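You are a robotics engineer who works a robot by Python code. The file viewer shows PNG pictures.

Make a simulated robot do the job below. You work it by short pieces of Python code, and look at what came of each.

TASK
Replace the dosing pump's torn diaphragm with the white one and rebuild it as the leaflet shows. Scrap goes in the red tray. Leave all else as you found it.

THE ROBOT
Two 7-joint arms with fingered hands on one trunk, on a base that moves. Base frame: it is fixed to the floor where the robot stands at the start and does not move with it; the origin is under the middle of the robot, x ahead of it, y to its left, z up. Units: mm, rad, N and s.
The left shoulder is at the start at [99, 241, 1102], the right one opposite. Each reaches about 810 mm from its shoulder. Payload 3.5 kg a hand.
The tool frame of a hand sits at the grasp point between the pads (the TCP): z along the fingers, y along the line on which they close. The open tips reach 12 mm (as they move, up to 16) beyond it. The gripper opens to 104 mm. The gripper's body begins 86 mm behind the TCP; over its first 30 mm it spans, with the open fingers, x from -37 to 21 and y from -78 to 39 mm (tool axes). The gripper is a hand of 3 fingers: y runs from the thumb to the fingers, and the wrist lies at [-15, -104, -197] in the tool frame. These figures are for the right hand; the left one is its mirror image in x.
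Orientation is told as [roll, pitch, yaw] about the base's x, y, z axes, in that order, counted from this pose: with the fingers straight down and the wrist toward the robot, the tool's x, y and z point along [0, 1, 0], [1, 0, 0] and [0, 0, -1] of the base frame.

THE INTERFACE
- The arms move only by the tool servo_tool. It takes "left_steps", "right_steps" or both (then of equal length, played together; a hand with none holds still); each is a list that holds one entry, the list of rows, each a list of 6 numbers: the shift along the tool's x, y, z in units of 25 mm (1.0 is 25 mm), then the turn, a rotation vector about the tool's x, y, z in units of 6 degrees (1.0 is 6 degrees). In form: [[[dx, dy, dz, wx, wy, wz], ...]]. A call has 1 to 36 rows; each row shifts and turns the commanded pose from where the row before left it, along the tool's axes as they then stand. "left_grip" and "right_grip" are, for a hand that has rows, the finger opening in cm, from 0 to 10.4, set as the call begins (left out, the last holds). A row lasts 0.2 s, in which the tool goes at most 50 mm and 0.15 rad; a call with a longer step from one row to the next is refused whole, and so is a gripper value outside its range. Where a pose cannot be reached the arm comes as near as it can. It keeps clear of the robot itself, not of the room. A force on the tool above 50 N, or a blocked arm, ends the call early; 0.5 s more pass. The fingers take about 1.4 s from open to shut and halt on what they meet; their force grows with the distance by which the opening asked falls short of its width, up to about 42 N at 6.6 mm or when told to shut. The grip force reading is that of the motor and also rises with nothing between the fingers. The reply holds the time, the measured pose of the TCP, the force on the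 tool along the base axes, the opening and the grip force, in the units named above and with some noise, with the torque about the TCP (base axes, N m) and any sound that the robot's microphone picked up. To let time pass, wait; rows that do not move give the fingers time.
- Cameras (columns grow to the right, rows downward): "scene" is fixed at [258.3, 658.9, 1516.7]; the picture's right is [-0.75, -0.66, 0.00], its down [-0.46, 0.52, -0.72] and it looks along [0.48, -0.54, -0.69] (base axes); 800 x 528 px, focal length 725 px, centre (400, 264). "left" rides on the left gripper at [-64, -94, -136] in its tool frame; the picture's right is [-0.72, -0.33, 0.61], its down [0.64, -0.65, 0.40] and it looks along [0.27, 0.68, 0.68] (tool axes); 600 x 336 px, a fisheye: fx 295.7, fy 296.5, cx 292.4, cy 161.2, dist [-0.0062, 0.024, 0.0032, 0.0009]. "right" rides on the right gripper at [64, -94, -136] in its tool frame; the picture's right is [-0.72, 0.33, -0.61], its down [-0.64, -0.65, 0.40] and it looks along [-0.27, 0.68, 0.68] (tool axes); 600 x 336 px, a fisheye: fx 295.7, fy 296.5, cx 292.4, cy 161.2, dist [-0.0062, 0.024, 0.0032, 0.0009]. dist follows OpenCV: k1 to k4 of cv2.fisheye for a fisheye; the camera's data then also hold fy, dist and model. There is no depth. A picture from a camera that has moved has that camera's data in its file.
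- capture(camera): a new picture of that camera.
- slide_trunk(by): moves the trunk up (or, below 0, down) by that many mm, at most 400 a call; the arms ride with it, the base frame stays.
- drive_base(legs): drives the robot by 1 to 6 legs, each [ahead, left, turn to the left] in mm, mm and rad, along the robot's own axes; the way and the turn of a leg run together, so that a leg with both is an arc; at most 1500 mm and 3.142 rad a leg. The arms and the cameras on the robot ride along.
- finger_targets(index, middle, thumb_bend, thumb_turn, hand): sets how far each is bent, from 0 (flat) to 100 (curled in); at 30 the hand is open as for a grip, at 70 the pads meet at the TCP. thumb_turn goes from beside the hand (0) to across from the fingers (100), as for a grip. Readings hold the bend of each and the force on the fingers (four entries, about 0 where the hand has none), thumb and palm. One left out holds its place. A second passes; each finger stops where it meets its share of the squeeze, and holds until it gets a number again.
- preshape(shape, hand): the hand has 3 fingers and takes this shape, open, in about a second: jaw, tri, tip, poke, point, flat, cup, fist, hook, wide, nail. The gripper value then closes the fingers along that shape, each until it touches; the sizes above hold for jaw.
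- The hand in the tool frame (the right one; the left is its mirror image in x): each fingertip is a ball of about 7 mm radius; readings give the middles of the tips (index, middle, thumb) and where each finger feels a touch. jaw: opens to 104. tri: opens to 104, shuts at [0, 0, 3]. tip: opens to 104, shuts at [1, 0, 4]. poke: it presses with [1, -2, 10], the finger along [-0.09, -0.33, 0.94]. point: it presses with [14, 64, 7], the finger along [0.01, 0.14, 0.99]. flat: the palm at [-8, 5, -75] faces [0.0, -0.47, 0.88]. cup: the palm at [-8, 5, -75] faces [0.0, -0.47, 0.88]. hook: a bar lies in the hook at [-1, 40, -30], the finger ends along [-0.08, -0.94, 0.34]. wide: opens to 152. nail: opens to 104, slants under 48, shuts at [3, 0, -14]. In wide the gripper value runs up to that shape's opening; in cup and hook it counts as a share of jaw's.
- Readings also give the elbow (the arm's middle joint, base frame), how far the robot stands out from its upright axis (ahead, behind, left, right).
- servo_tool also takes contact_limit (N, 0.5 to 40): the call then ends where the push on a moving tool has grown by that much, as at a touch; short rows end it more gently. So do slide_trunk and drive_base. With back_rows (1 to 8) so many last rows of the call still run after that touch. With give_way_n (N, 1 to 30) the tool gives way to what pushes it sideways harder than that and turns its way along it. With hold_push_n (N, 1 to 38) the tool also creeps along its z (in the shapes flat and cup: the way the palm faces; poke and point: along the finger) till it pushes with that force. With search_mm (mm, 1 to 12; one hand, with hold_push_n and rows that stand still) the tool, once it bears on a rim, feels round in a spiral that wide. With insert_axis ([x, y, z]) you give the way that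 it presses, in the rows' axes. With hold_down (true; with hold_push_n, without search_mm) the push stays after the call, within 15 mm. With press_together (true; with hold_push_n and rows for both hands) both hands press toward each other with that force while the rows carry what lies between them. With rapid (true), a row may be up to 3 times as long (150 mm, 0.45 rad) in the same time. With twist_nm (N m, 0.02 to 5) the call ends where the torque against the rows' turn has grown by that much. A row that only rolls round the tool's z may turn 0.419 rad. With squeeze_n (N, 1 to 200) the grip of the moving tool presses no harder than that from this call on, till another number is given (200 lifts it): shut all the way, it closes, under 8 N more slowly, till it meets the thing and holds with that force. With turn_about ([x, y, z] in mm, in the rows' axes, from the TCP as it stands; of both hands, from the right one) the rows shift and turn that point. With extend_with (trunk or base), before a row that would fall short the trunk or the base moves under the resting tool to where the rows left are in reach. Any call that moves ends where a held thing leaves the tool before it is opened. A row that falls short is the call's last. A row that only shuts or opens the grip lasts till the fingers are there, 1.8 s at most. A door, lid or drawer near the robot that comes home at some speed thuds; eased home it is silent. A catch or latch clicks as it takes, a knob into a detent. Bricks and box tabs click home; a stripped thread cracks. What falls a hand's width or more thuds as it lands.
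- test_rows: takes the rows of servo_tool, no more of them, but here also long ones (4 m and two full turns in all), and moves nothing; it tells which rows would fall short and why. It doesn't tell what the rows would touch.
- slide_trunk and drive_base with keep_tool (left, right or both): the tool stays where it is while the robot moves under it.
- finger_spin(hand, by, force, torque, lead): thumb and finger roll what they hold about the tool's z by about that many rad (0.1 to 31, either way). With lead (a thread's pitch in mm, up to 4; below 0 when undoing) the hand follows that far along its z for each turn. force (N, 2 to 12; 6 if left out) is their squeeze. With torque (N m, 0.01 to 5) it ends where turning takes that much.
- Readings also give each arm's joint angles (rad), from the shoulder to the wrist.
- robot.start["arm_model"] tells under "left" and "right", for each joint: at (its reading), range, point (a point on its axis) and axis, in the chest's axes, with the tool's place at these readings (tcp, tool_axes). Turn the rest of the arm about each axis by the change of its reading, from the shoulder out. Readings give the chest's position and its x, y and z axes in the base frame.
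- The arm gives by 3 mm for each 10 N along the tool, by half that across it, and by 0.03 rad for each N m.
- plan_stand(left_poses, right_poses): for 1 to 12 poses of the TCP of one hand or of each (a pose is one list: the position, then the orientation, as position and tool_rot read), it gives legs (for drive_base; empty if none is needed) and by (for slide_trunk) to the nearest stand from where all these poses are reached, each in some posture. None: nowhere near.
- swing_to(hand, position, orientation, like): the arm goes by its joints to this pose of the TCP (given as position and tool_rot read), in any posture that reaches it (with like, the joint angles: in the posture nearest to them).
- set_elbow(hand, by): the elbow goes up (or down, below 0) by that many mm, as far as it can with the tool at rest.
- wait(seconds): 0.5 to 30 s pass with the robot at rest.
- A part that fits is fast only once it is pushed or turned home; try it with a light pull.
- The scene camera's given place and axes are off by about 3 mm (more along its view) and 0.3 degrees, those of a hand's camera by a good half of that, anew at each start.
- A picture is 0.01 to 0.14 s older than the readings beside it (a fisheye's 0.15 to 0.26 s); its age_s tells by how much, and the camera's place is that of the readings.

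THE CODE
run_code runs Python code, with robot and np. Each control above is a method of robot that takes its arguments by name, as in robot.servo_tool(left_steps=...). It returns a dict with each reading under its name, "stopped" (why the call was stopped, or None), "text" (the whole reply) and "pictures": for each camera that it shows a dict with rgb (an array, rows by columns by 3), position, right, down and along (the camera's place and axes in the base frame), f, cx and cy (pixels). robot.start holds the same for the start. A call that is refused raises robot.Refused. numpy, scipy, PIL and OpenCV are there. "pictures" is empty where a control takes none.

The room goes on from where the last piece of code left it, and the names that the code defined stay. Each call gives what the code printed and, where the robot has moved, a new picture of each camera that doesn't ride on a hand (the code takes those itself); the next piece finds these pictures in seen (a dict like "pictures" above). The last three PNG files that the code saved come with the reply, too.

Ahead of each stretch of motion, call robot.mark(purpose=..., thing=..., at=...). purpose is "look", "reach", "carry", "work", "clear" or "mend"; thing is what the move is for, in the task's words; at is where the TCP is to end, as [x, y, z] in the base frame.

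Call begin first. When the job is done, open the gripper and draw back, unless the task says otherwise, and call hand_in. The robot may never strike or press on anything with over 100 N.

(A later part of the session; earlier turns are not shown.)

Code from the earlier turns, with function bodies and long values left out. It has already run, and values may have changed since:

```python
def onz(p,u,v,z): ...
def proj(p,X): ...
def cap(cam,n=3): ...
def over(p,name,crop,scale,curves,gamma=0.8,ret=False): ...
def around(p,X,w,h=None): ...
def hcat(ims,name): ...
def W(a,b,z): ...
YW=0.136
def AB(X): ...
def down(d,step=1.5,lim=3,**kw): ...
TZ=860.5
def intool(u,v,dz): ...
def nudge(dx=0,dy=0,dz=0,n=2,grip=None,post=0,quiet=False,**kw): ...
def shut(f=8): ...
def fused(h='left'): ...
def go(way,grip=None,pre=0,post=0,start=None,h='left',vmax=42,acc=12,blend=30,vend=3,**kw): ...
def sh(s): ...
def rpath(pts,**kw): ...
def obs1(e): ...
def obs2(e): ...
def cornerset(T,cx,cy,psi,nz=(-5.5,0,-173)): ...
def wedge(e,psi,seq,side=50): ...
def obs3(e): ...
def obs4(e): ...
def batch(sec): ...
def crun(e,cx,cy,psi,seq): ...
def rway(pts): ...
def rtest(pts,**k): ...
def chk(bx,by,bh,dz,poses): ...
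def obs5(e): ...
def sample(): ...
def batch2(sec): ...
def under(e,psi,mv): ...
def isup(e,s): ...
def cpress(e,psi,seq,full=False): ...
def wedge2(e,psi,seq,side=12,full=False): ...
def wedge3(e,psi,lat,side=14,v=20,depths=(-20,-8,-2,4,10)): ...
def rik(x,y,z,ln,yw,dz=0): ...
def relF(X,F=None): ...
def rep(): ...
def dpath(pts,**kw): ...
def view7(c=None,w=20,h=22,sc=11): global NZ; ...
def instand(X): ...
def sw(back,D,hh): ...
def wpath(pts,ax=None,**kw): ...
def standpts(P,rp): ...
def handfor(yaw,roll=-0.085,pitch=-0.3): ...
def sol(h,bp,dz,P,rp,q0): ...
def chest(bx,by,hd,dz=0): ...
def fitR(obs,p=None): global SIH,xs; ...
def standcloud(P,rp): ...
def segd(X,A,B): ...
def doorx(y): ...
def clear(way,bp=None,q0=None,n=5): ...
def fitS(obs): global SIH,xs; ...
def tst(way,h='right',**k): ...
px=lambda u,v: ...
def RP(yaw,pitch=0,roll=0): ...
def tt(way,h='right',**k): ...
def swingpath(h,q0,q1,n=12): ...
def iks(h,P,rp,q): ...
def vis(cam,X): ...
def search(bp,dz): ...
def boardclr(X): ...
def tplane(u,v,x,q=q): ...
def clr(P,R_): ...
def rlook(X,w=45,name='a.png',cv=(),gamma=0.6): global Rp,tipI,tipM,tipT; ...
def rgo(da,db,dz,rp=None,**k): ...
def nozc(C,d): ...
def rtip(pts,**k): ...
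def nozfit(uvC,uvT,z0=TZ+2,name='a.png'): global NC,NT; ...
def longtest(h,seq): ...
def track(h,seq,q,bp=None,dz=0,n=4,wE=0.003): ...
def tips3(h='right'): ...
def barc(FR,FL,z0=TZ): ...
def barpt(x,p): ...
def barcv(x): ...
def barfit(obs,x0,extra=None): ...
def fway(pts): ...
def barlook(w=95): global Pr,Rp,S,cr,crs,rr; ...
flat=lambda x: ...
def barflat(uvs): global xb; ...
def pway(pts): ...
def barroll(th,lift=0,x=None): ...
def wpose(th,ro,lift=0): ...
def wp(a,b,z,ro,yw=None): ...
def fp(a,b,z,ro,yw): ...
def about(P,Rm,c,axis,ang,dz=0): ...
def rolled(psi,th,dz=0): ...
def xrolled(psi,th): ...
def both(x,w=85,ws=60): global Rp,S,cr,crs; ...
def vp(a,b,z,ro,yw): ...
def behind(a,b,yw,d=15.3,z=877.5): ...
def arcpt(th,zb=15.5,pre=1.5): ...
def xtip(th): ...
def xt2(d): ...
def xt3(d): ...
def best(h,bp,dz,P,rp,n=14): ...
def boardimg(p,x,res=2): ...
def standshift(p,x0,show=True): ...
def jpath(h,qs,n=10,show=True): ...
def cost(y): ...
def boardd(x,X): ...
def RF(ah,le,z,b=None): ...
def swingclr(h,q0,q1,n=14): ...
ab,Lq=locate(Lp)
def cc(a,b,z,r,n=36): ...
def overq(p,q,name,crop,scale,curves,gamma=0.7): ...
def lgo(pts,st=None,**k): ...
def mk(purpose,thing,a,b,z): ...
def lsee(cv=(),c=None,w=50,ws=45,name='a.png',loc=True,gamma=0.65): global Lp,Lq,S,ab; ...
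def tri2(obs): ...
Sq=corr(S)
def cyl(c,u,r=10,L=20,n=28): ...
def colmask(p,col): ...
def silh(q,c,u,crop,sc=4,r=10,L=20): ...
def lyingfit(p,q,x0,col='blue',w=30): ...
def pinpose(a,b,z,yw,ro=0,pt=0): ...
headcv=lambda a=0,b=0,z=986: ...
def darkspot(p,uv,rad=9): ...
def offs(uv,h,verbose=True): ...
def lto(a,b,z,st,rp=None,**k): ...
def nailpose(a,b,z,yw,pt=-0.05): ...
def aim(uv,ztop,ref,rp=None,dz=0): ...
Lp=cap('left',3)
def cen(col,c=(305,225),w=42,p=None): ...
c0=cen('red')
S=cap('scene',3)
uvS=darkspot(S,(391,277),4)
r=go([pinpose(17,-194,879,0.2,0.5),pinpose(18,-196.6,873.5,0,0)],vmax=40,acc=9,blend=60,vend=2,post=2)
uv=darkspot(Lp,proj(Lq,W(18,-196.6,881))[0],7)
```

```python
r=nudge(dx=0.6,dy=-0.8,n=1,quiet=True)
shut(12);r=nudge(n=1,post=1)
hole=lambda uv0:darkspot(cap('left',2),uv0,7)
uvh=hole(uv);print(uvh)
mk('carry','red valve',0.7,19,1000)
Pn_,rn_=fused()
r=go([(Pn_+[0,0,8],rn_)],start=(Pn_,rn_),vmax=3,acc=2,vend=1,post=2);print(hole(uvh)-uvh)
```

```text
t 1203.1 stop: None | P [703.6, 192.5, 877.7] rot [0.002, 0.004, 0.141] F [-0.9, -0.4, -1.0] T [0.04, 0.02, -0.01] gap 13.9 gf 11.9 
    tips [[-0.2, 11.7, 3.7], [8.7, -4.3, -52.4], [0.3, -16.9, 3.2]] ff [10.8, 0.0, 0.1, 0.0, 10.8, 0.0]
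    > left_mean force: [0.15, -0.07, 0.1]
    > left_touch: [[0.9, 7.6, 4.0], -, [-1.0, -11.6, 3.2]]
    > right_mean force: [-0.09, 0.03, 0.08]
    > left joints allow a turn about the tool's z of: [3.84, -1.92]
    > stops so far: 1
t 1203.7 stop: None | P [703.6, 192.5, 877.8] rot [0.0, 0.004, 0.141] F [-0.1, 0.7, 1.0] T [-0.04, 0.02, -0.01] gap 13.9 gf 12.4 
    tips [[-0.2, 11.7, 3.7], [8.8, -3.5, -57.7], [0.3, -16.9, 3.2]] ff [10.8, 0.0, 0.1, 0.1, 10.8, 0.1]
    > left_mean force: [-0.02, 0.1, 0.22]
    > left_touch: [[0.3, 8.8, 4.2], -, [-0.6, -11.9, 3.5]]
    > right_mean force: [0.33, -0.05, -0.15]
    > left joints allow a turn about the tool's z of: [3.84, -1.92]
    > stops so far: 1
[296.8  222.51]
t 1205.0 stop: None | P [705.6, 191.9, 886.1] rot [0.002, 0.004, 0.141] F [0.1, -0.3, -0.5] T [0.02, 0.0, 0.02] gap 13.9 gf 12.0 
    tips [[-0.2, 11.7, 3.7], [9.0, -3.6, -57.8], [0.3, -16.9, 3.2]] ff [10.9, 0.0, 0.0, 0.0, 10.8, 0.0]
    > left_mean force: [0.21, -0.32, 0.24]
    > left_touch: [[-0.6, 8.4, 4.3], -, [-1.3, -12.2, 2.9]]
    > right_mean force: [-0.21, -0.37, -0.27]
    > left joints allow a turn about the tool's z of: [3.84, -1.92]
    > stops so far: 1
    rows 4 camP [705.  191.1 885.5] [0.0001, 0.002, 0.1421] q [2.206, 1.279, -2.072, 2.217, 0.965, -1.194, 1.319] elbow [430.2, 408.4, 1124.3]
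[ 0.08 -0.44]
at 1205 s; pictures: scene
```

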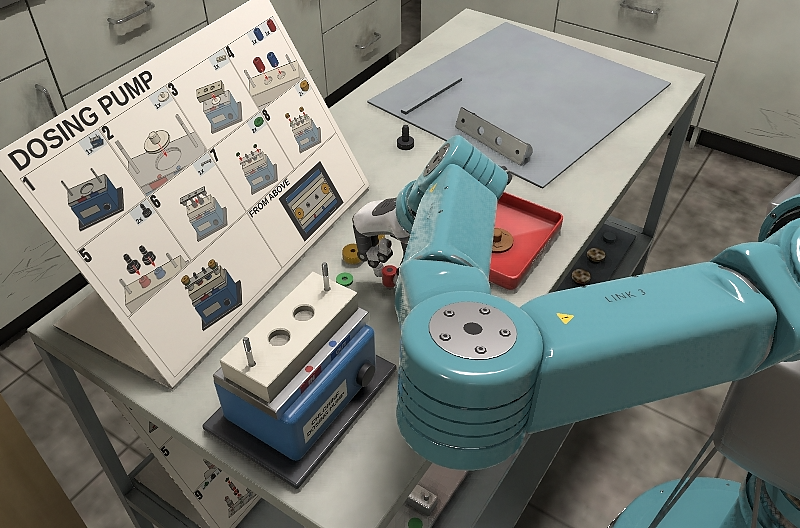

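```python
uvh=hole(uvh)
r=lgo([(17,-185,965,0)],vmax=15,acc=4,vend=3,post=0);d=hole(uvh)-uvh;print('drift',d)
if not r['stopped'] and r['left_finger_force']>9 and np.abs(d).max()<1.2:
    r=lgo([(12,-160,1030),(7,-115,1047)],vmax=15,acc=4,blend=30,vend=3,post=1);d=hole(uvh)-uvh;print('drift',d)
```

```text
t 1207.3 stop: None | P [699.8, 203.3, 965.8] rot [0.002, 0.004, 0.141] F [-1.1, 0.0, -0.4] T [-0.03, 0.0, -0.03] gap 13.9 gf 11.8 
    tips [[-0.2, 11.7, 3.7], [9.0, -3.6, -57.8], [0.3, -16.9, 3.2]] ff [10.7, 0.0, 0.0, 0.0, 10.7, 0.1]
    > left_touch: [[0.3, 7.7, 3.7], -, [-1.1, -12.3, 3.4]]
    > left joints allow a turn about the tool's z of: [3.665, -2.269]
    > stops so far: 1
    rows 9 camP [698.4 200.8 964.9] [-0.0013, 0.0035, 0.1408] q [2.344, 1.319, -1.925, 2.203, 1.197, -1.353, 1.154] elbow [413.4, 415.7, 1134.8]
drift [-0.01 -0.06]
t 1209.8 stop: None | P [681.6, 272.4, 1046.5] rot [0.0, 0.004, 0.141] F [0.4, -0.6, 0.3] T [-0.04, 0.01, -0.01] gap 13.9 gf 11.8 
    tips [[-0.2, 11.7, 3.7], [9.0, -3.6, -57.8], [0.3, -16.9, 3.2]] ff [11.1, 0.0, 0.1, 0.1, 11.2, 0.0]
    > left_touch: [[-0.2, 7.9, 3.9], -, [-0.2, -10.9, 2.7]]
    > left joints allow a turn about the tool's z of: [2.618, -2.269]
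    > stops so far: 1
    rows 11 camP [ 682.   270.3 1045.2] [-0.0023, 0.0027, 0.1398] q [2.501, 1.456, -1.791, 2.072, 1.391, -1.522, 0.826] elbow [373.5, 427.1, 1132.6]
drift [-0.41 -0.22]
at 1210 s; pictures: scene
```

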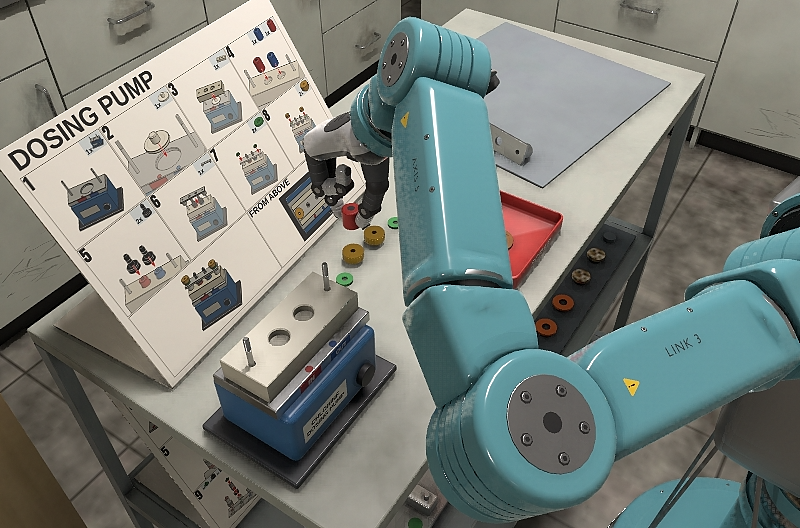

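```python
r=lgo([(2,-20,1047),(2,19,1030),(2,19,1007)],vmax=15,acc=4,blend=[20,12],vend=1.5,post=2);d=hole(uvh)-uvh;print('drift',d)
lsee([cc(0,19,985.7,10.7),cc(0,19,1007+4,9.6),cc(0,19,1007-16.5,9.6)],c=(0,19,998),w=50,ws=32)
```

```text
t 1213.3 stop: None | P [657.5, 402.4, 1006.8] rot [-0.004, -0.009, 0.14] F [-1.1, -0.1, 0.3] T [0.03, 0.0, 0.01] gap 13.9 gf 12.1 
    tips [[-0.2, 11.7, 3.7], [9.0, -3.6, -57.8], [0.3, -16.9, 3.2]] ff [11.0, 0.0, 0.1, 0.0, 11.1, 0.0]
    > left_mean force: [-0.48, -0.48, -0.37]
    > left_touch: [[-0.2, 8.2, 5.0], -, [-0.2, -11.2, 2.3]]
    > right_mean force: [-0.2, -0.36, -0.01]
    > left joints allow a turn about the tool's z of: [2.094, -1.222]
    > stops so far: 1
    rows 15 camP [ 656.   400.5 1006.4] [-0.0045, -0.0068, 0.1412] q [2.55, 1.761, -1.824, 1.916, 1.36, -1.463, 0.374] elbow [306.3, 443.6, 1070.0]
drift [-0.45 -0.23]
    red (array([359.51, 283.23]), 91)    blue (array([406.22, 250.48]), 98)
    shift [ 0.79 -1.01  0.36] res [-0.14 -0.16  0.15  0.12] TCP a,b,z [   2.05   17.67 1006.71] yaw -0.003
    tips [(13.8, 17.4, 1003.1), (-1.9, 26.9, 1064.4), (-14.8, 18.0, 1003.4)]
    crop (258, 180, 358, 280) 7.6 (244, 296, 308, 360) 11.875
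at 1213 s; pictures: scene, a.png
```

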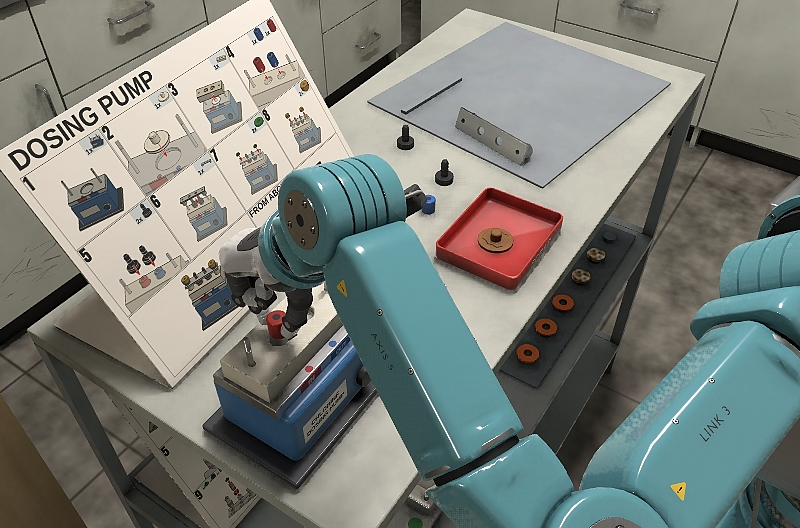

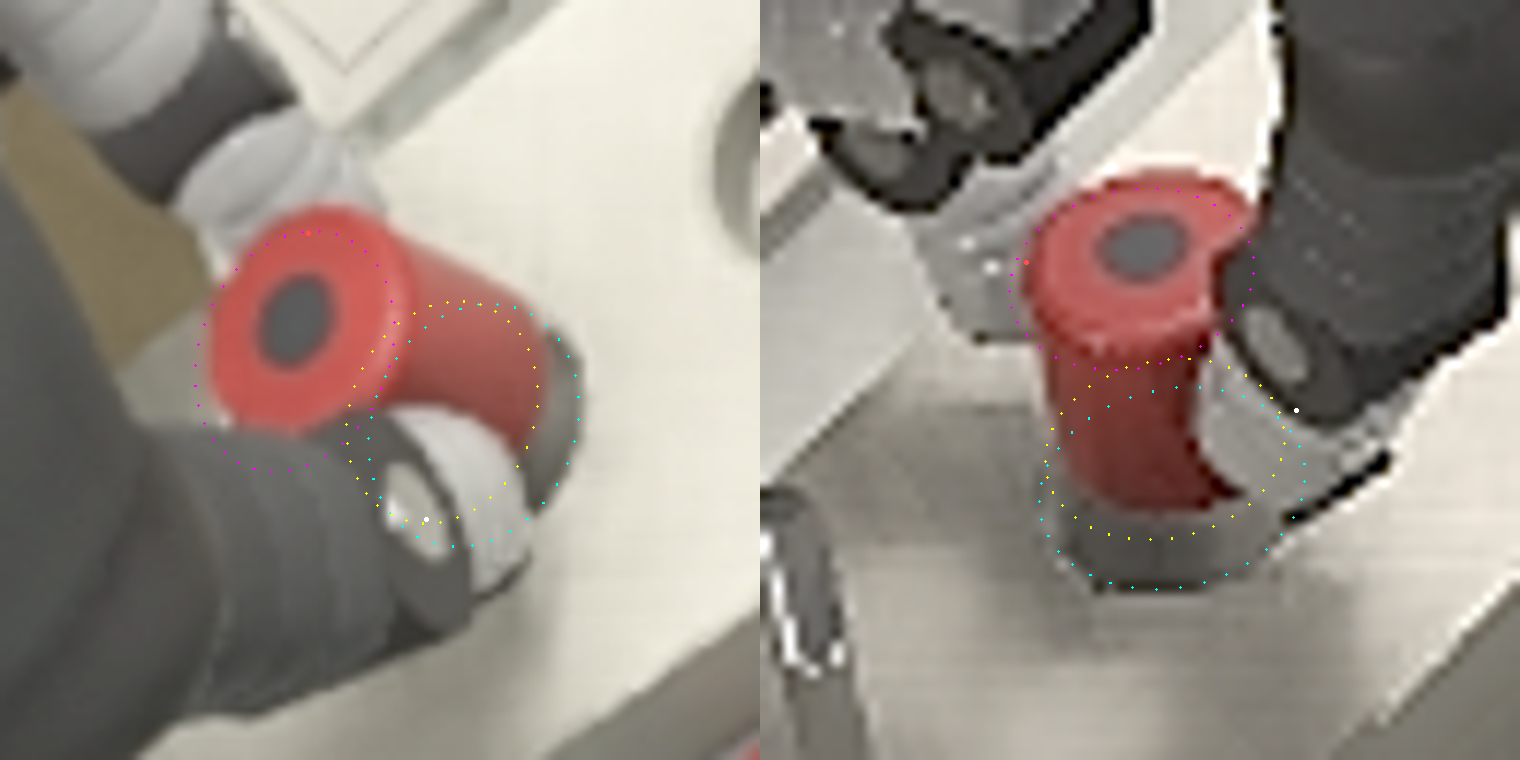

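```python
def valvefit(col,c0,L=20.5,r=9.6,tilt=True):
    "fits an upright cylinder's free outline in both pictures (parts hidden by the fingers are left out)"
    uvL=darkspot(Lp,proj(Lq,c0)[0],7);uvS=darkspot(S,proj(Sq,c0)[0],4);X,e=tri2([(Lq,uvL),(Sq,uvS)]);print('top',AB(X),e);return X
Xt=valvefit('red',W(1,17.5,1011))
cv=[cc(0,19,985.7,10.7)]+cyl(Xt-[0,0,10.25],[0,0,1],9.6,20.5)
hcat([overq(Lp,Lq,None,around(Lp,Xt-[0,0,12],40),9.5,cv),overq(S,Sq,None,around(S,Xt-[0,0,12],26),14.6,cv)],'a.png')
```

```text
top (0.6, 16.9, 1012.5) [ 0.13  0.17 -0.24 -0.25]
at 1213 s; pictures: a.png
```

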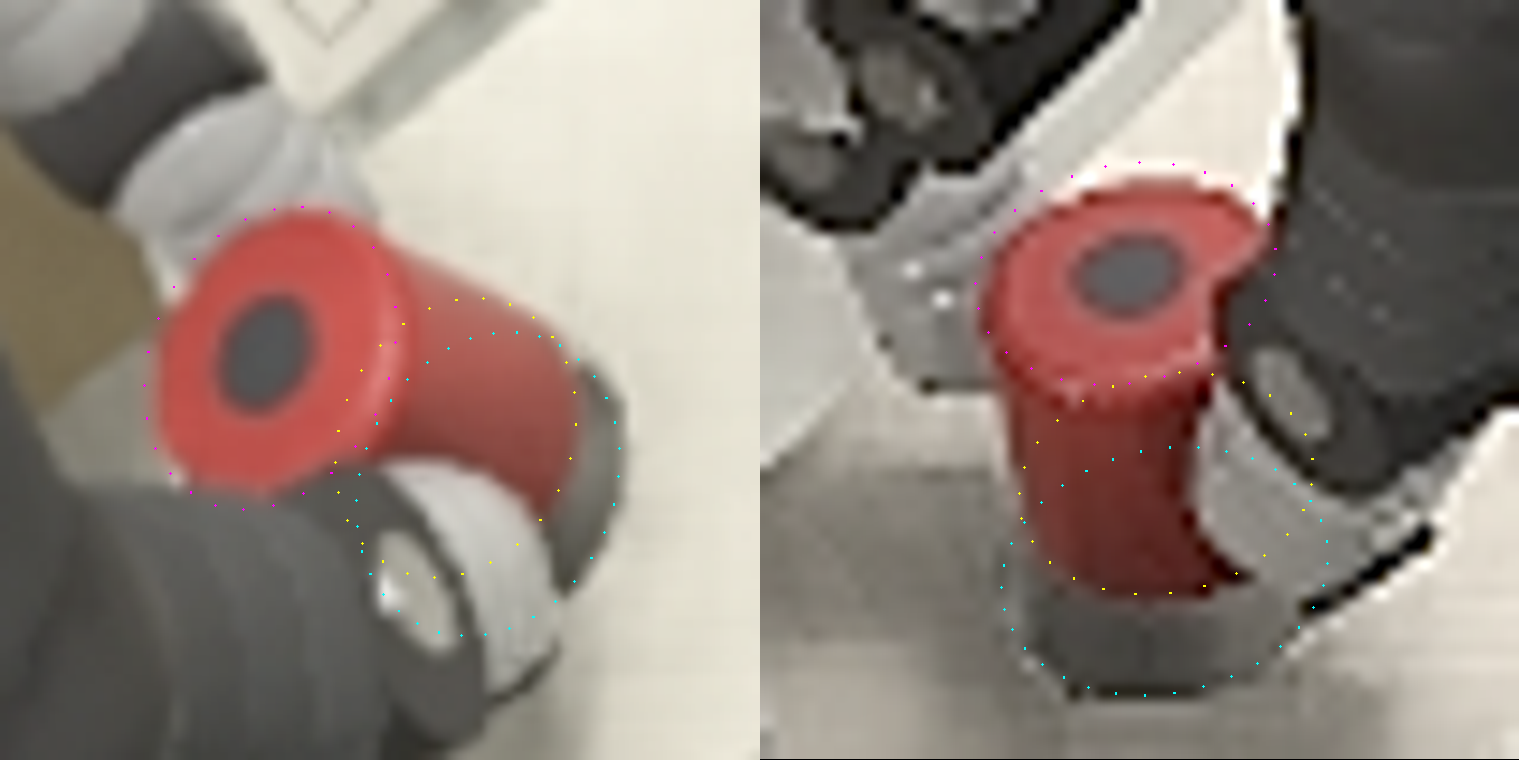

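```python
r=nudge(dx=1.8,dy=-0.6,dz=-3,n=2,quiet=True)
r=down(7,step=1.0,lim=1.5)
r=nudge(n=1,post=1)
lsee([cc(0,19,985.7,10.7)],c=(0,19,992),w=45,ws=30)
Xt=valvefit('red',W(0,19,1003.5))
```

```text
t 1216.2 stop: stopped in row 7 (left hand): the force on the tool changed by as much as was asked; the commanded pose now lies on the row's line, as far along as the tool got | P [656.3, 403.8, 998.9] rot [-0.004, -0.009, 0.14] F [0.9, 0.4, 0.9] T [0.0, 0.0, -0.04] gap 13.9 gf 11.6 
    tips [[-0.2, 11.7, 3.7], [9.0, -3.6, -57.8], [0.3, -16.9, 3.2]] ff [11.8, 0.0, 0.1, 0.0, 11.1, 0.0]
    > left_touch: [[0.5, 8.2, 5.8], -, [-0.6, -11.6, 2.9]]
    > left joints allow a turn about the tool's z of: [2.094, -1.222]
    > stops so far: 1
    > stopped in row 7 (left hand): the force on the tool changed by as much as was asked; the commanded pose now lies on the row's line, as far along as the tool got
    camP [655.9 401.  998.3] [-0.0036, -0.0074, 0.1408]
t 1216.7 stop: None | P [656.3, 403.8, 998.9] rot [-0.004, -0.007, 0.14] F [0.2, 0.2, -0.2] T [-0.01, -0.01, 0.01] gap 13.9 gf 11.9 
    tips [[-0.2, 11.7, 3.7], [9.0, -3.6, -57.8], [0.3, -16.9, 3.2]] ff [11.5, 0.0, 0.0, 0.0, 11.1, 0.0]
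    > left_mean force: [0.23, 0.52, 0.43]
    > left_touch: [[0.0, 9.1, 3.4], -, [0.3, -10.8, 3.2]]
    > right_mean force: [-0.41, 0.24, -0.06]
    > left joints allow a turn about the tool's z of: [2.094, -1.222]
    > stops so far: 1
    red (array([356.3 , 280.13]), 97)    blue (array([404.87, 245.78]), 108)
    shift [0.29 0.49 0.01] res [-0.09 -0.16  0.08  0.15] TCP a,b,z [  1.74  19.74 998.29] yaw -0.0035
    tips [(13.5, 19.5, 994.7), (-2.3, 29.0, 1056.0), (-15.1, 20.1, 995.0)]
    crop (263, 182, 353, 272) 8.444444444444445 (247, 302, 307, 362) 12.666666666666666
top (0.4, 19.1, 1004.0) [ 0.07  0.1  -0.13 -0.15]
at 1217 s; pictures: scene, a.png
```

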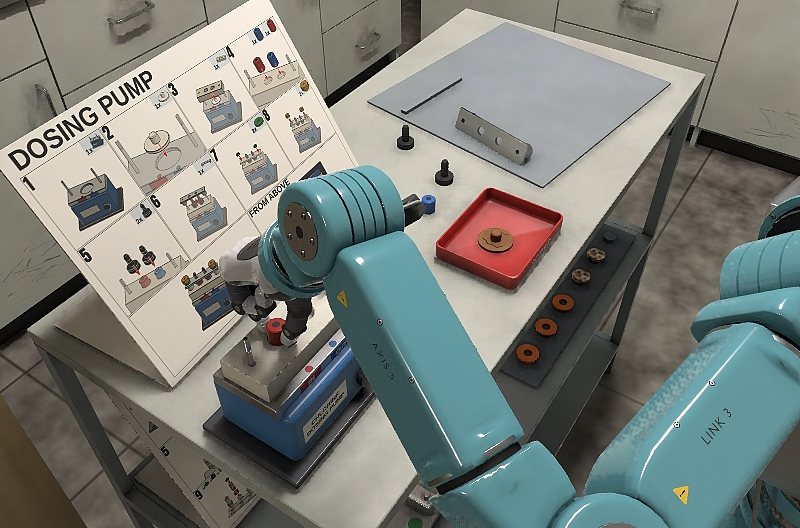

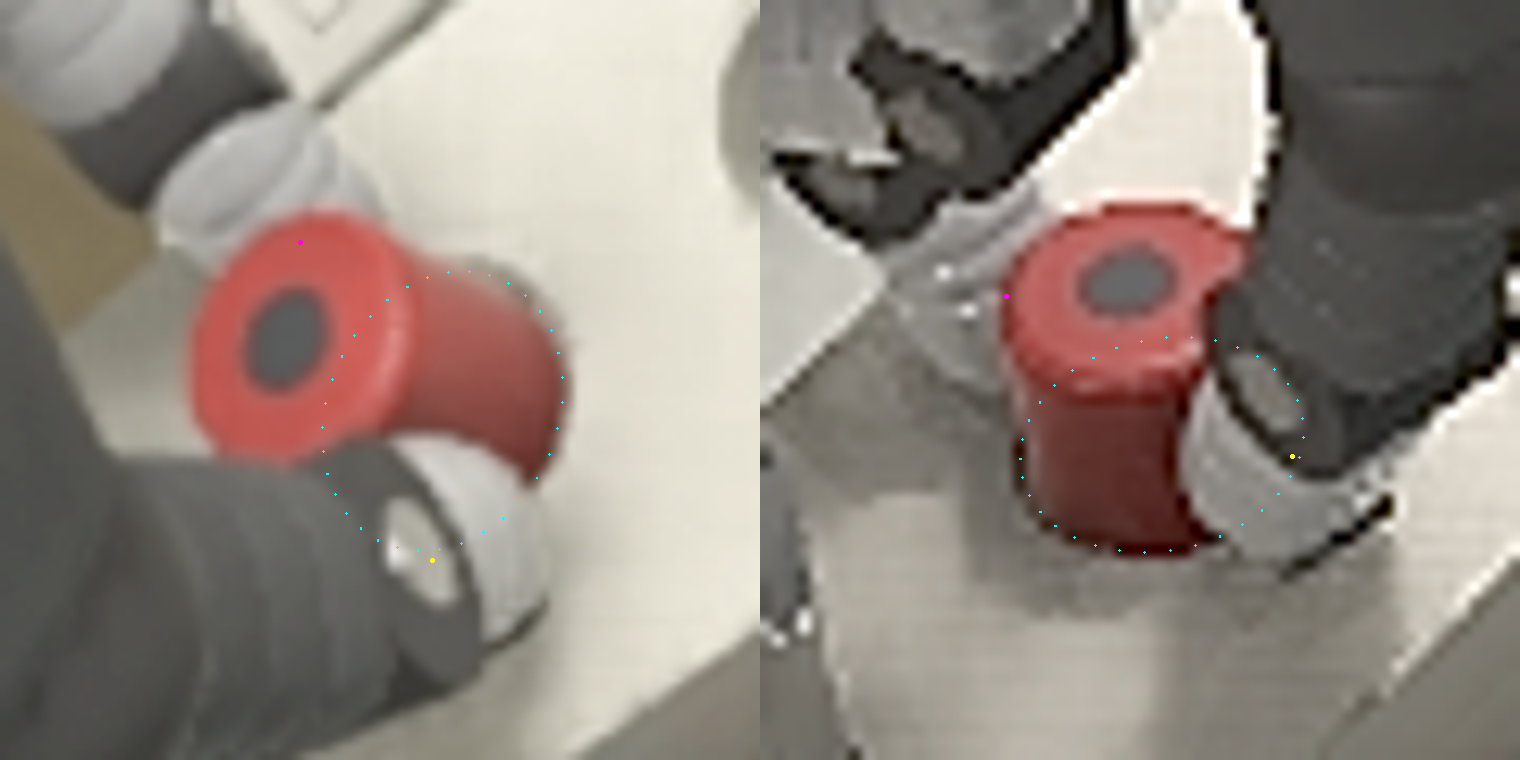

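```python
r=nudge(dz=0.3,n=1,post=3,grip=3.2)
lsee([cc(0,19,985.7,10.7),cc(0,19,998,9.6)],c=(0,19,992),w=45,ws=30)
Xt=valvefit('red',W(0,19,998.5))
```

```text
t 1218.7 stop: None | P [656.2, 403.7, 999.1] rot [-0.004, -0.007, 0.14] F [-0.1, -0.3, 0.0] T [0.01, -0.01, -0.01] gap 30.7 gf 0.0 
    tips [[-0.4, 23.5, 4.0], [9.5, -3.8, -46.9], [1.0, -23.5, 3.7]] ff [0.1, 0.1, 0.1, 0.0, 0.1, 0.0]
    > left_mean force: [-0.26, -0.1, 0.33]
    > right_mean force: [0.01, -0.42, -0.19]
    > left joints allow a turn about the tool's z of: [2.094, -1.222]
    > stops so far: 1
    red (array([356.3 , 280.08]), 97)    blue (array([404.72, 245.85]), 108)
    shift [0.26 0.42 0.17] res [-0.1  -0.14  0.09  0.13] TCP a,b,z [  1.57  19.58 998.72] yaw -0.0036
    tips [(25.1, 19.1, 994.9), (-2.5, 29.3, 1045.6), (-21.9, 20.7, 994.9)]
    crop (263, 182, 353, 272) 8.444444444444445 (247, 302, 307, 362) 12.666666666666666
top (0.1, 19.0, 998.9) [ 0.11  0.14 -0.2  -0.21]
at 1219 s; pictures: scene, a.png
```

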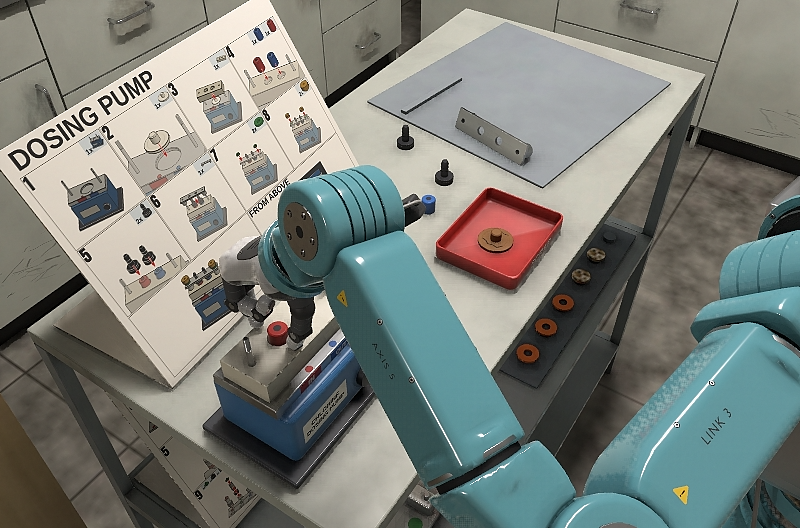

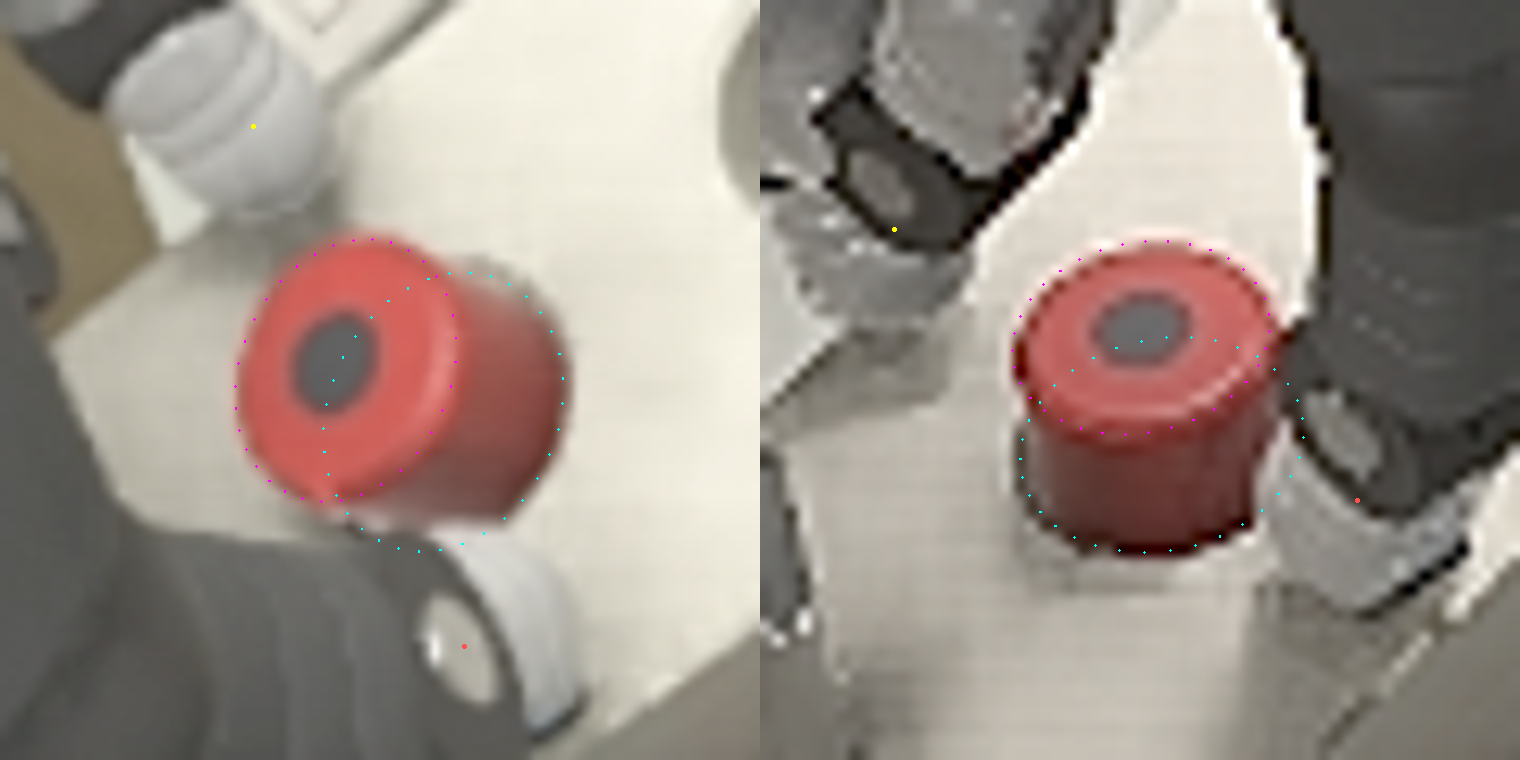

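```python
uvS=darkspot(S,(428.5,198.5),4);bl=AB(onz(Sq,*uvS,881.3));print(uvS,bl)
mk('reach','blue valve',bl[0],bl[1],877)
r=go([(W(1.6,19.6,1046),RP(YW)),(W(12,-120,1046),RP(YW)),pinpose(bl[0],bl[1],935,0),pinpose(bl[0],bl[1],897,0)],grip=3.4,vmax=40,acc=8,blend=[22,60,25],vend=2,post=2)
lsee([cc(bl[0],bl[1],881,9.6),cc(bl[0],bl[1],TZ,9.6)],c=(bl[0],bl[1],880),loc=False,w=55,ws=35)
```

```text
[428.12 198.01] (58.5, -351.8, 881.3)
t 1222.8 stop: None | P [767.4, 44.4, 900.8] rot [0.001, 0.003, 0.15] F [0.1, -0.9, 0.0] T [0.0, -0.01, -0.01] gap 32.4 gf 0.0 
    tips [[-0.5, 24.8, 3.9], [9.5, -3.8, -46.9], [0.0, -25.5, 2.9]] ff [0.1, 0.0, 0.0, 0.1, 0.0, 0.0]
    > left_mean force: [0.18, 0.2, 0.0]
    > right_mean force: [0.08, 0.24, 0.22]
    > left joints allow a turn about the tool's z of: [2.793, -2.269]
    > stops so far: 1
    rows 18 camP [765.   43.2 899.4] [-0.0001, 0.0038, 0.1495] q [2.093, 0.702, -1.96, 1.908, 1.059, -1.26, 1.583] elbow [545.6, 288.9, 1162.8]
cam TCP [  58.  -350.5  899.4] fused (58.9, -350.8, 899.9)
    tips [(82.8, -350.9, 895.4), (54.3, -341.0, 946.3), (32.5, -350.6, 896.6)]
    crop (264, 173, 374, 283) 6.909090909090909 (393, 163, 463, 233) 10.857142857142858
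at 1223 s; pictures: scene, a.png
```

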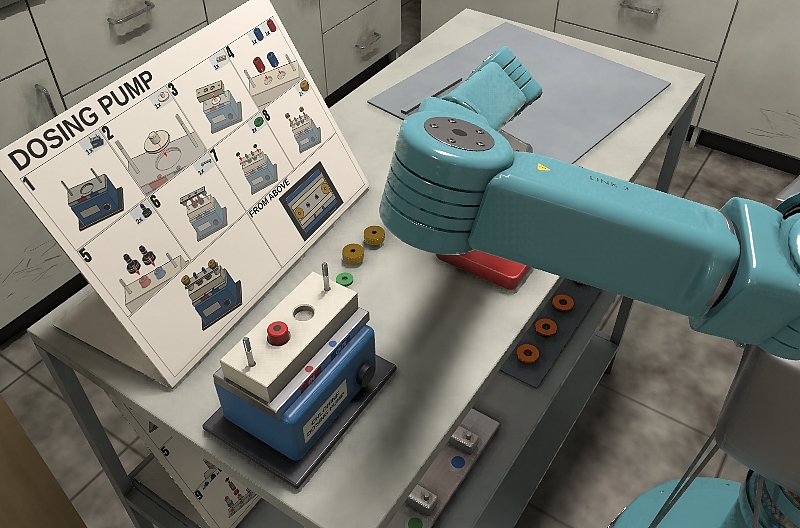

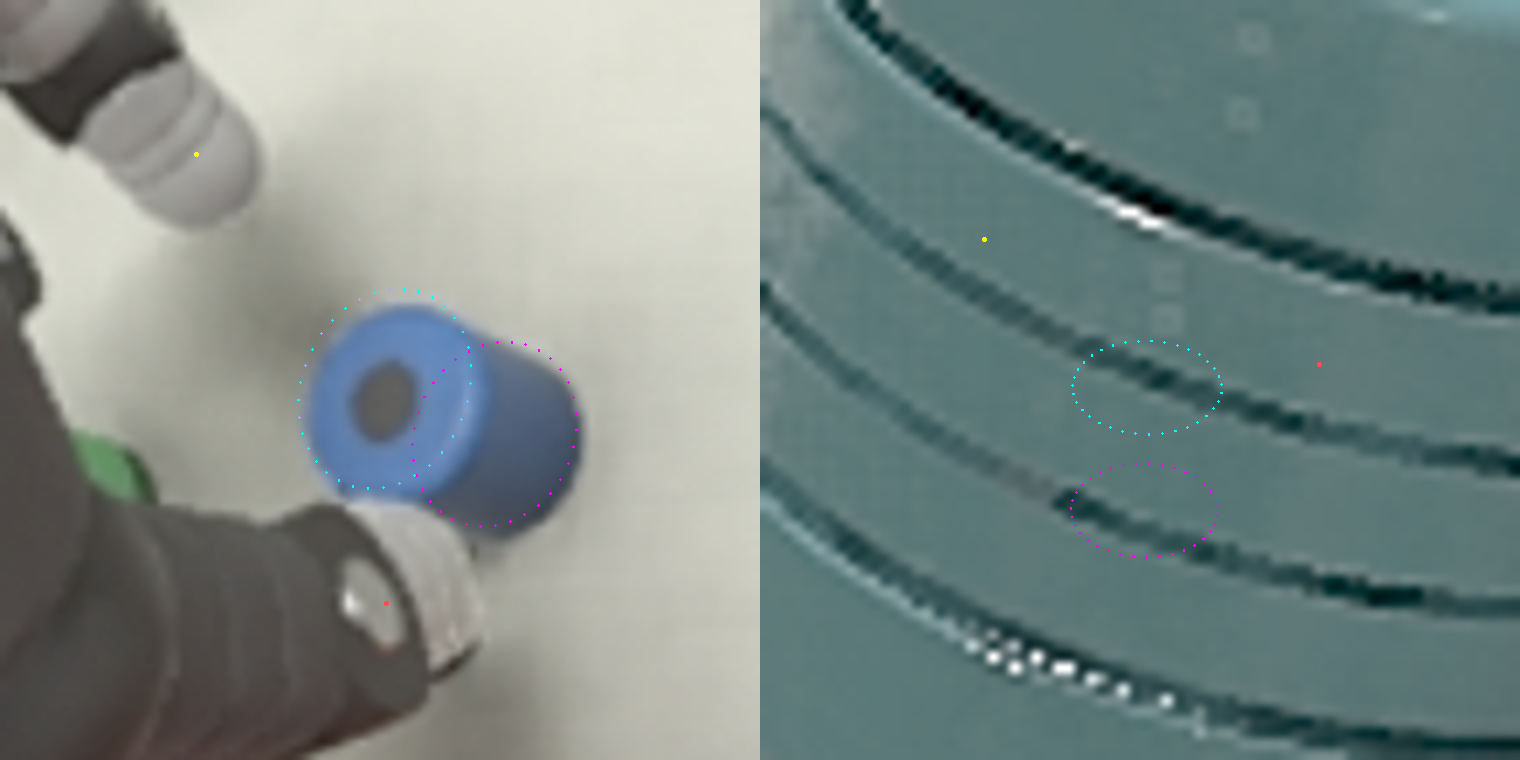

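```python
VT2=np.r_[intool(296.8,222.5,5.3),-4.6];print(VT2)
uv=darkspot(Lp,(264+384/6.909-.5,173+401/6.909-.5),7);print(uv)
tg,rp_,st=aim(uv,881.2,VT2)
r=go([(tg,rp_)],start=st,vmax=9,acc=4,vend=2,post=2)
lsee([],c=(bl[0],bl[1],875),w=50,ws=35,loc=False)
uv=darkspot(Lp,(297.6,223),7);print(uv,intool(*uv,4.6)-VT2[:2])
```

```text
[-0.52 -1.43 -4.6 ]
[319.26 230.73]
   part (57.0, -351.5, 881.2) move [  0.4  -0.5 -22.8]
t 1224.4 stop: None | P [768.4, 42.7, 876.8] rot [0.001, 0.003, 0.15] F [-0.1, -1.1, 0.1] T [-0.01, 0.03, 0.0] gap 32.4 gf 0.0 
    tips [[-0.5, 24.8, 3.9], [9.5, -3.8, -46.9], [0.0, -25.5, 2.9]] ff [0.0, 0.0, 0.1, 0.1, 0.0, 0.0]
    > left_mean force: [-0.22, -0.02, -0.18]
    > right_mean force: [-0.16, 0.02, -0.19]
    > left joints allow a turn about the tool's z of: [2.793, -2.269]
    > stops so far: 1
    rows 5 camP [767.2  41.2 875.3] [-0.0023, 0.0035, 0.1483] q [2.039, 0.693, -1.972, 1.899, 1.002, -1.239, 1.616] elbow [553.3, 286.8, 1150.1]
cam TCP [  59.9 -352.8  875.3] fused (60.2, -352.8, 875.8)
    tips [(84.7, -353.2, 871.3), (56.2, -343.2, 922.2), (34.4, -352.9, 872.5)]
    crop (250, 176, 350, 276) 7.6 (393, 166, 463, 236) 10.857142857142858
[297.11 223.95] [ 0.54 -0.46]
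at 1224 s; pictures: scene, a.png
```

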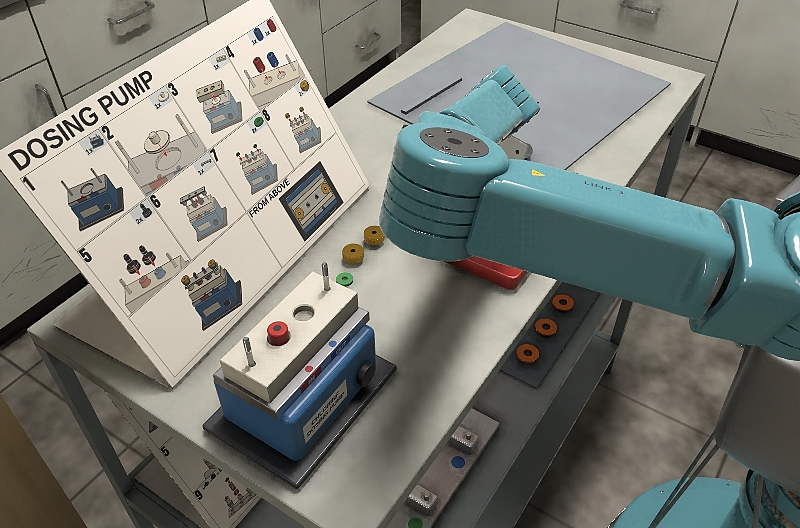

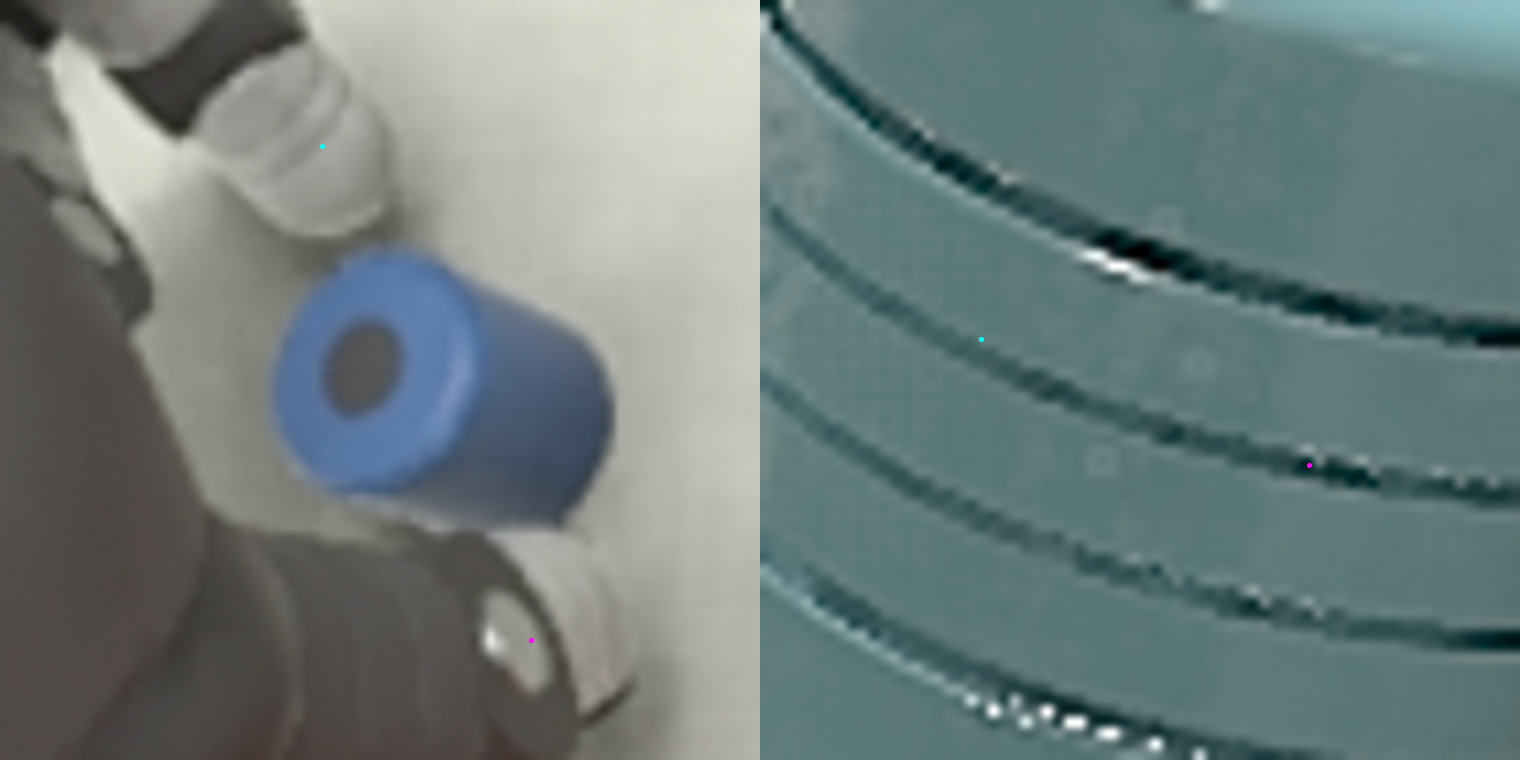

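```python
r=nudge(dx=0.4,dy=-0.3,n=1,grip=0,squeeze_n=12,post=5)
uvh=hole(uv);print(uvh)
mk('carry','blue valve',2,-19,999)
if r['left_finger_force']>9:
    a0=AB(fused()[0])
    r=lgo([(a0[0],a0[1],905,0),(25,-215,925)],vmax=15,acc=4,blend=20,vend=3,post=0);d=hole(uvh)-uvh;print('drift',d)
    if not r['stopped'] and r['left_finger_force']>9 and np.abs(d).max()<1.2:
        r=lgo([(14,-165,1010),(7,-115,1047)],vmax=15,acc=4,blend=30,vend=3,post=1);d=hole(uvh)-uvh;print('drift',d)
```

```text
t 1226.8 stop: None | P [767.4, 44.1, 877.6] rot [0.001, 0.003, 0.15] F [0.0, 0.1, -1.0] T [0.0, -0.03, 0.05] gap 15.2 gf 12.3 
    tips [[0.6, 12.6, 3.8], [8.3, -3.0, -57.6], [0.1, -17.0, 3.3]] ff [10.8, 0.1, 0.0, 0.0, 10.8, 0.1]
    > left_mean force: [0.02, -0.06, 0.05]
    > left_touch: [[0.2, 8.8, 4.0], -, [0.0, -11.3, 2.3]]
    > right_mean force: [0.08, 0.0, -0.03]
    > left joints allow a turn about the tool's z of: [2.793, -2.269]
    > stops so far: 1
[297.28 222.02]
t 1230.2 stop: None | P [714.3, 173.9, 926.8] rot [0.0, 0.001, 0.141] F [-0.8, 0.0, -0.1] T [-0.01, 0.02, -0.05] gap 13.4 gf 11.7 
    tips [[0.6, 12.6, 3.8], [8.0, -3.3, -58.4], [-0.5, -16.7, 3.0]] ff [11.1, 0.1, 0.0, 0.1, 11.1, 0.0]
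    > left_touch: [[-0.6, 9.4, 4.1], -, [-1.0, -11.5, 3.7]]
    > left joints allow a turn about the tool's z of: [3.84, -2.269]
    > stops so far: 1
    rows 15 camP [711.6 173.5 925.5] [-0.0025, 0.0033, 0.1404] q [2.218, 1.203, -1.988, 2.18, 1.061, -1.258, 1.312] elbow [441.0, 403.4, 1148.7]
drift [ 0.88 -0.85]
t 1233.6 stop: None | P [680.2, 267.8, 1047.6] rot [0.003, -0.004, 0.142] F [-0.6, 0.6, 0.0] T [0.01, -0.02, -0.01] gap 13.8 gf 12.1 
    tips [[0.6, 12.6, 3.8], [8.0, -3.3, -58.4], [-0.5, -16.7, 3.0]] ff [11.2, 0.1, 0.1, 0.1, 11.1, 0.0]
    > left_touch: [[-0.7, 9.1, 3.7], -, [0.4, -11.4, 2.1]]
    > left joints allow a turn about the tool's z of: [2.618, -2.269]
    > stops so far: 1
    rows 14 camP [ 679.9  267.6 1046.9] [0.0023, -0.0038, 0.1398] q [2.447, 1.457, -1.756, 2.093, 1.37, -1.515, 0.843] elbow [372.0, 429.7, 1139.4]
drift [ 0.57 -0.91]
at 1234 s; pictures: scene
```

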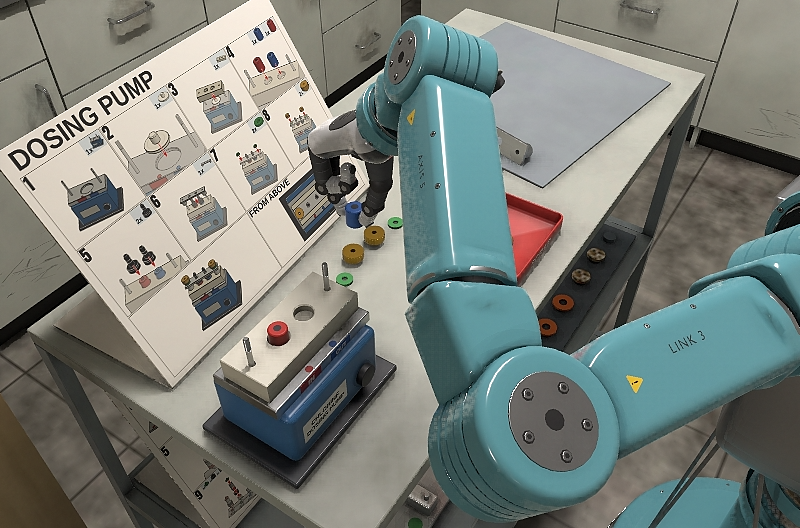

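```python
r=lgo([(1.7,-18,1047),(1.7,-18,1007)],vmax=15,acc=4,blend=16,vend=1.5,post=2);d=hole(uvh)-uvh;print('drift',d)
lsee([cc(0,-19,985.7,10.7)],c=(0,-19,998),w=50,ws=32)
Xt=valvefit('blue',onz(Lq,*(uvh+d),ab[2]+5))
cv=[cc(0,-19,985.7,10.7)]+cyl(Xt-[0,0,10.25],[0,0,1],9.6,20.5)
hcat([overq(Lp,Lq,None,around(Lp,Xt-[0,0,12],40),9.5,cv),overq(S,Sq,None,around(S,Xt-[0,0,12],26),14.6,cv)],'a.png')
```

```text
t 1236.7 stop: None | P [663.3, 366.9, 1006.1] rot [-0.003, 0.001, 0.14] F [0.2, 0.5, -0.6] T [0.01, 0.0, 0.03] gap 14.3 gf 11.8 
    tips [[0.6, 12.6, 3.8], [8.0, -3.3, -58.4], [0.7, -15.9, 2.8]] ff [11.1, 0.0, 0.1, 0.0, 11.0, 0.0]
    > left_mean force: [-0.4, -0.03, 0.1]
    > left_touch: [[0.0, 9.0, 4.0], -, [0.8, -11.2, 2.8]]
    > right_mean force: [-0.25, 0.39, 0.04]
    > left joints allow a turn about the tool's z of: [2.443, -2.269]
    > stops so far: 1
    rows 13 camP [ 663.4  365.9 1005.7] [-0.0006, 0.0054, 0.1395] q [2.375, 1.707, -1.721, 1.993, 1.356, -1.429, 0.51] elbow [314.2, 440.0, 1088.0]
drift [-0.26 -0.49]
    red (array([320.  , 308.73]), 64)    blue (array([362.82, 281.2 ]), 89)
    shift [-0.45 -1.17  0.47] res [-0.29 -0.27  0.3   0.24] TCP a,b,z [   3.16  -17.68 1006.13] yaw -0.0047
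    tips [(15.7, -17.1, 1002.3), (0.2, -9.6, 1064.5), (-12.8, -16.9, 1003.4)]
    crop (261, 179, 361, 279) 7.6 (269, 271, 333, 335) 11.875
top (2.2, -18.5, 1011.1) [ 0.22  0.27 -0.4  -0.42]
at 1237 s; pictures: scene, a.png
```

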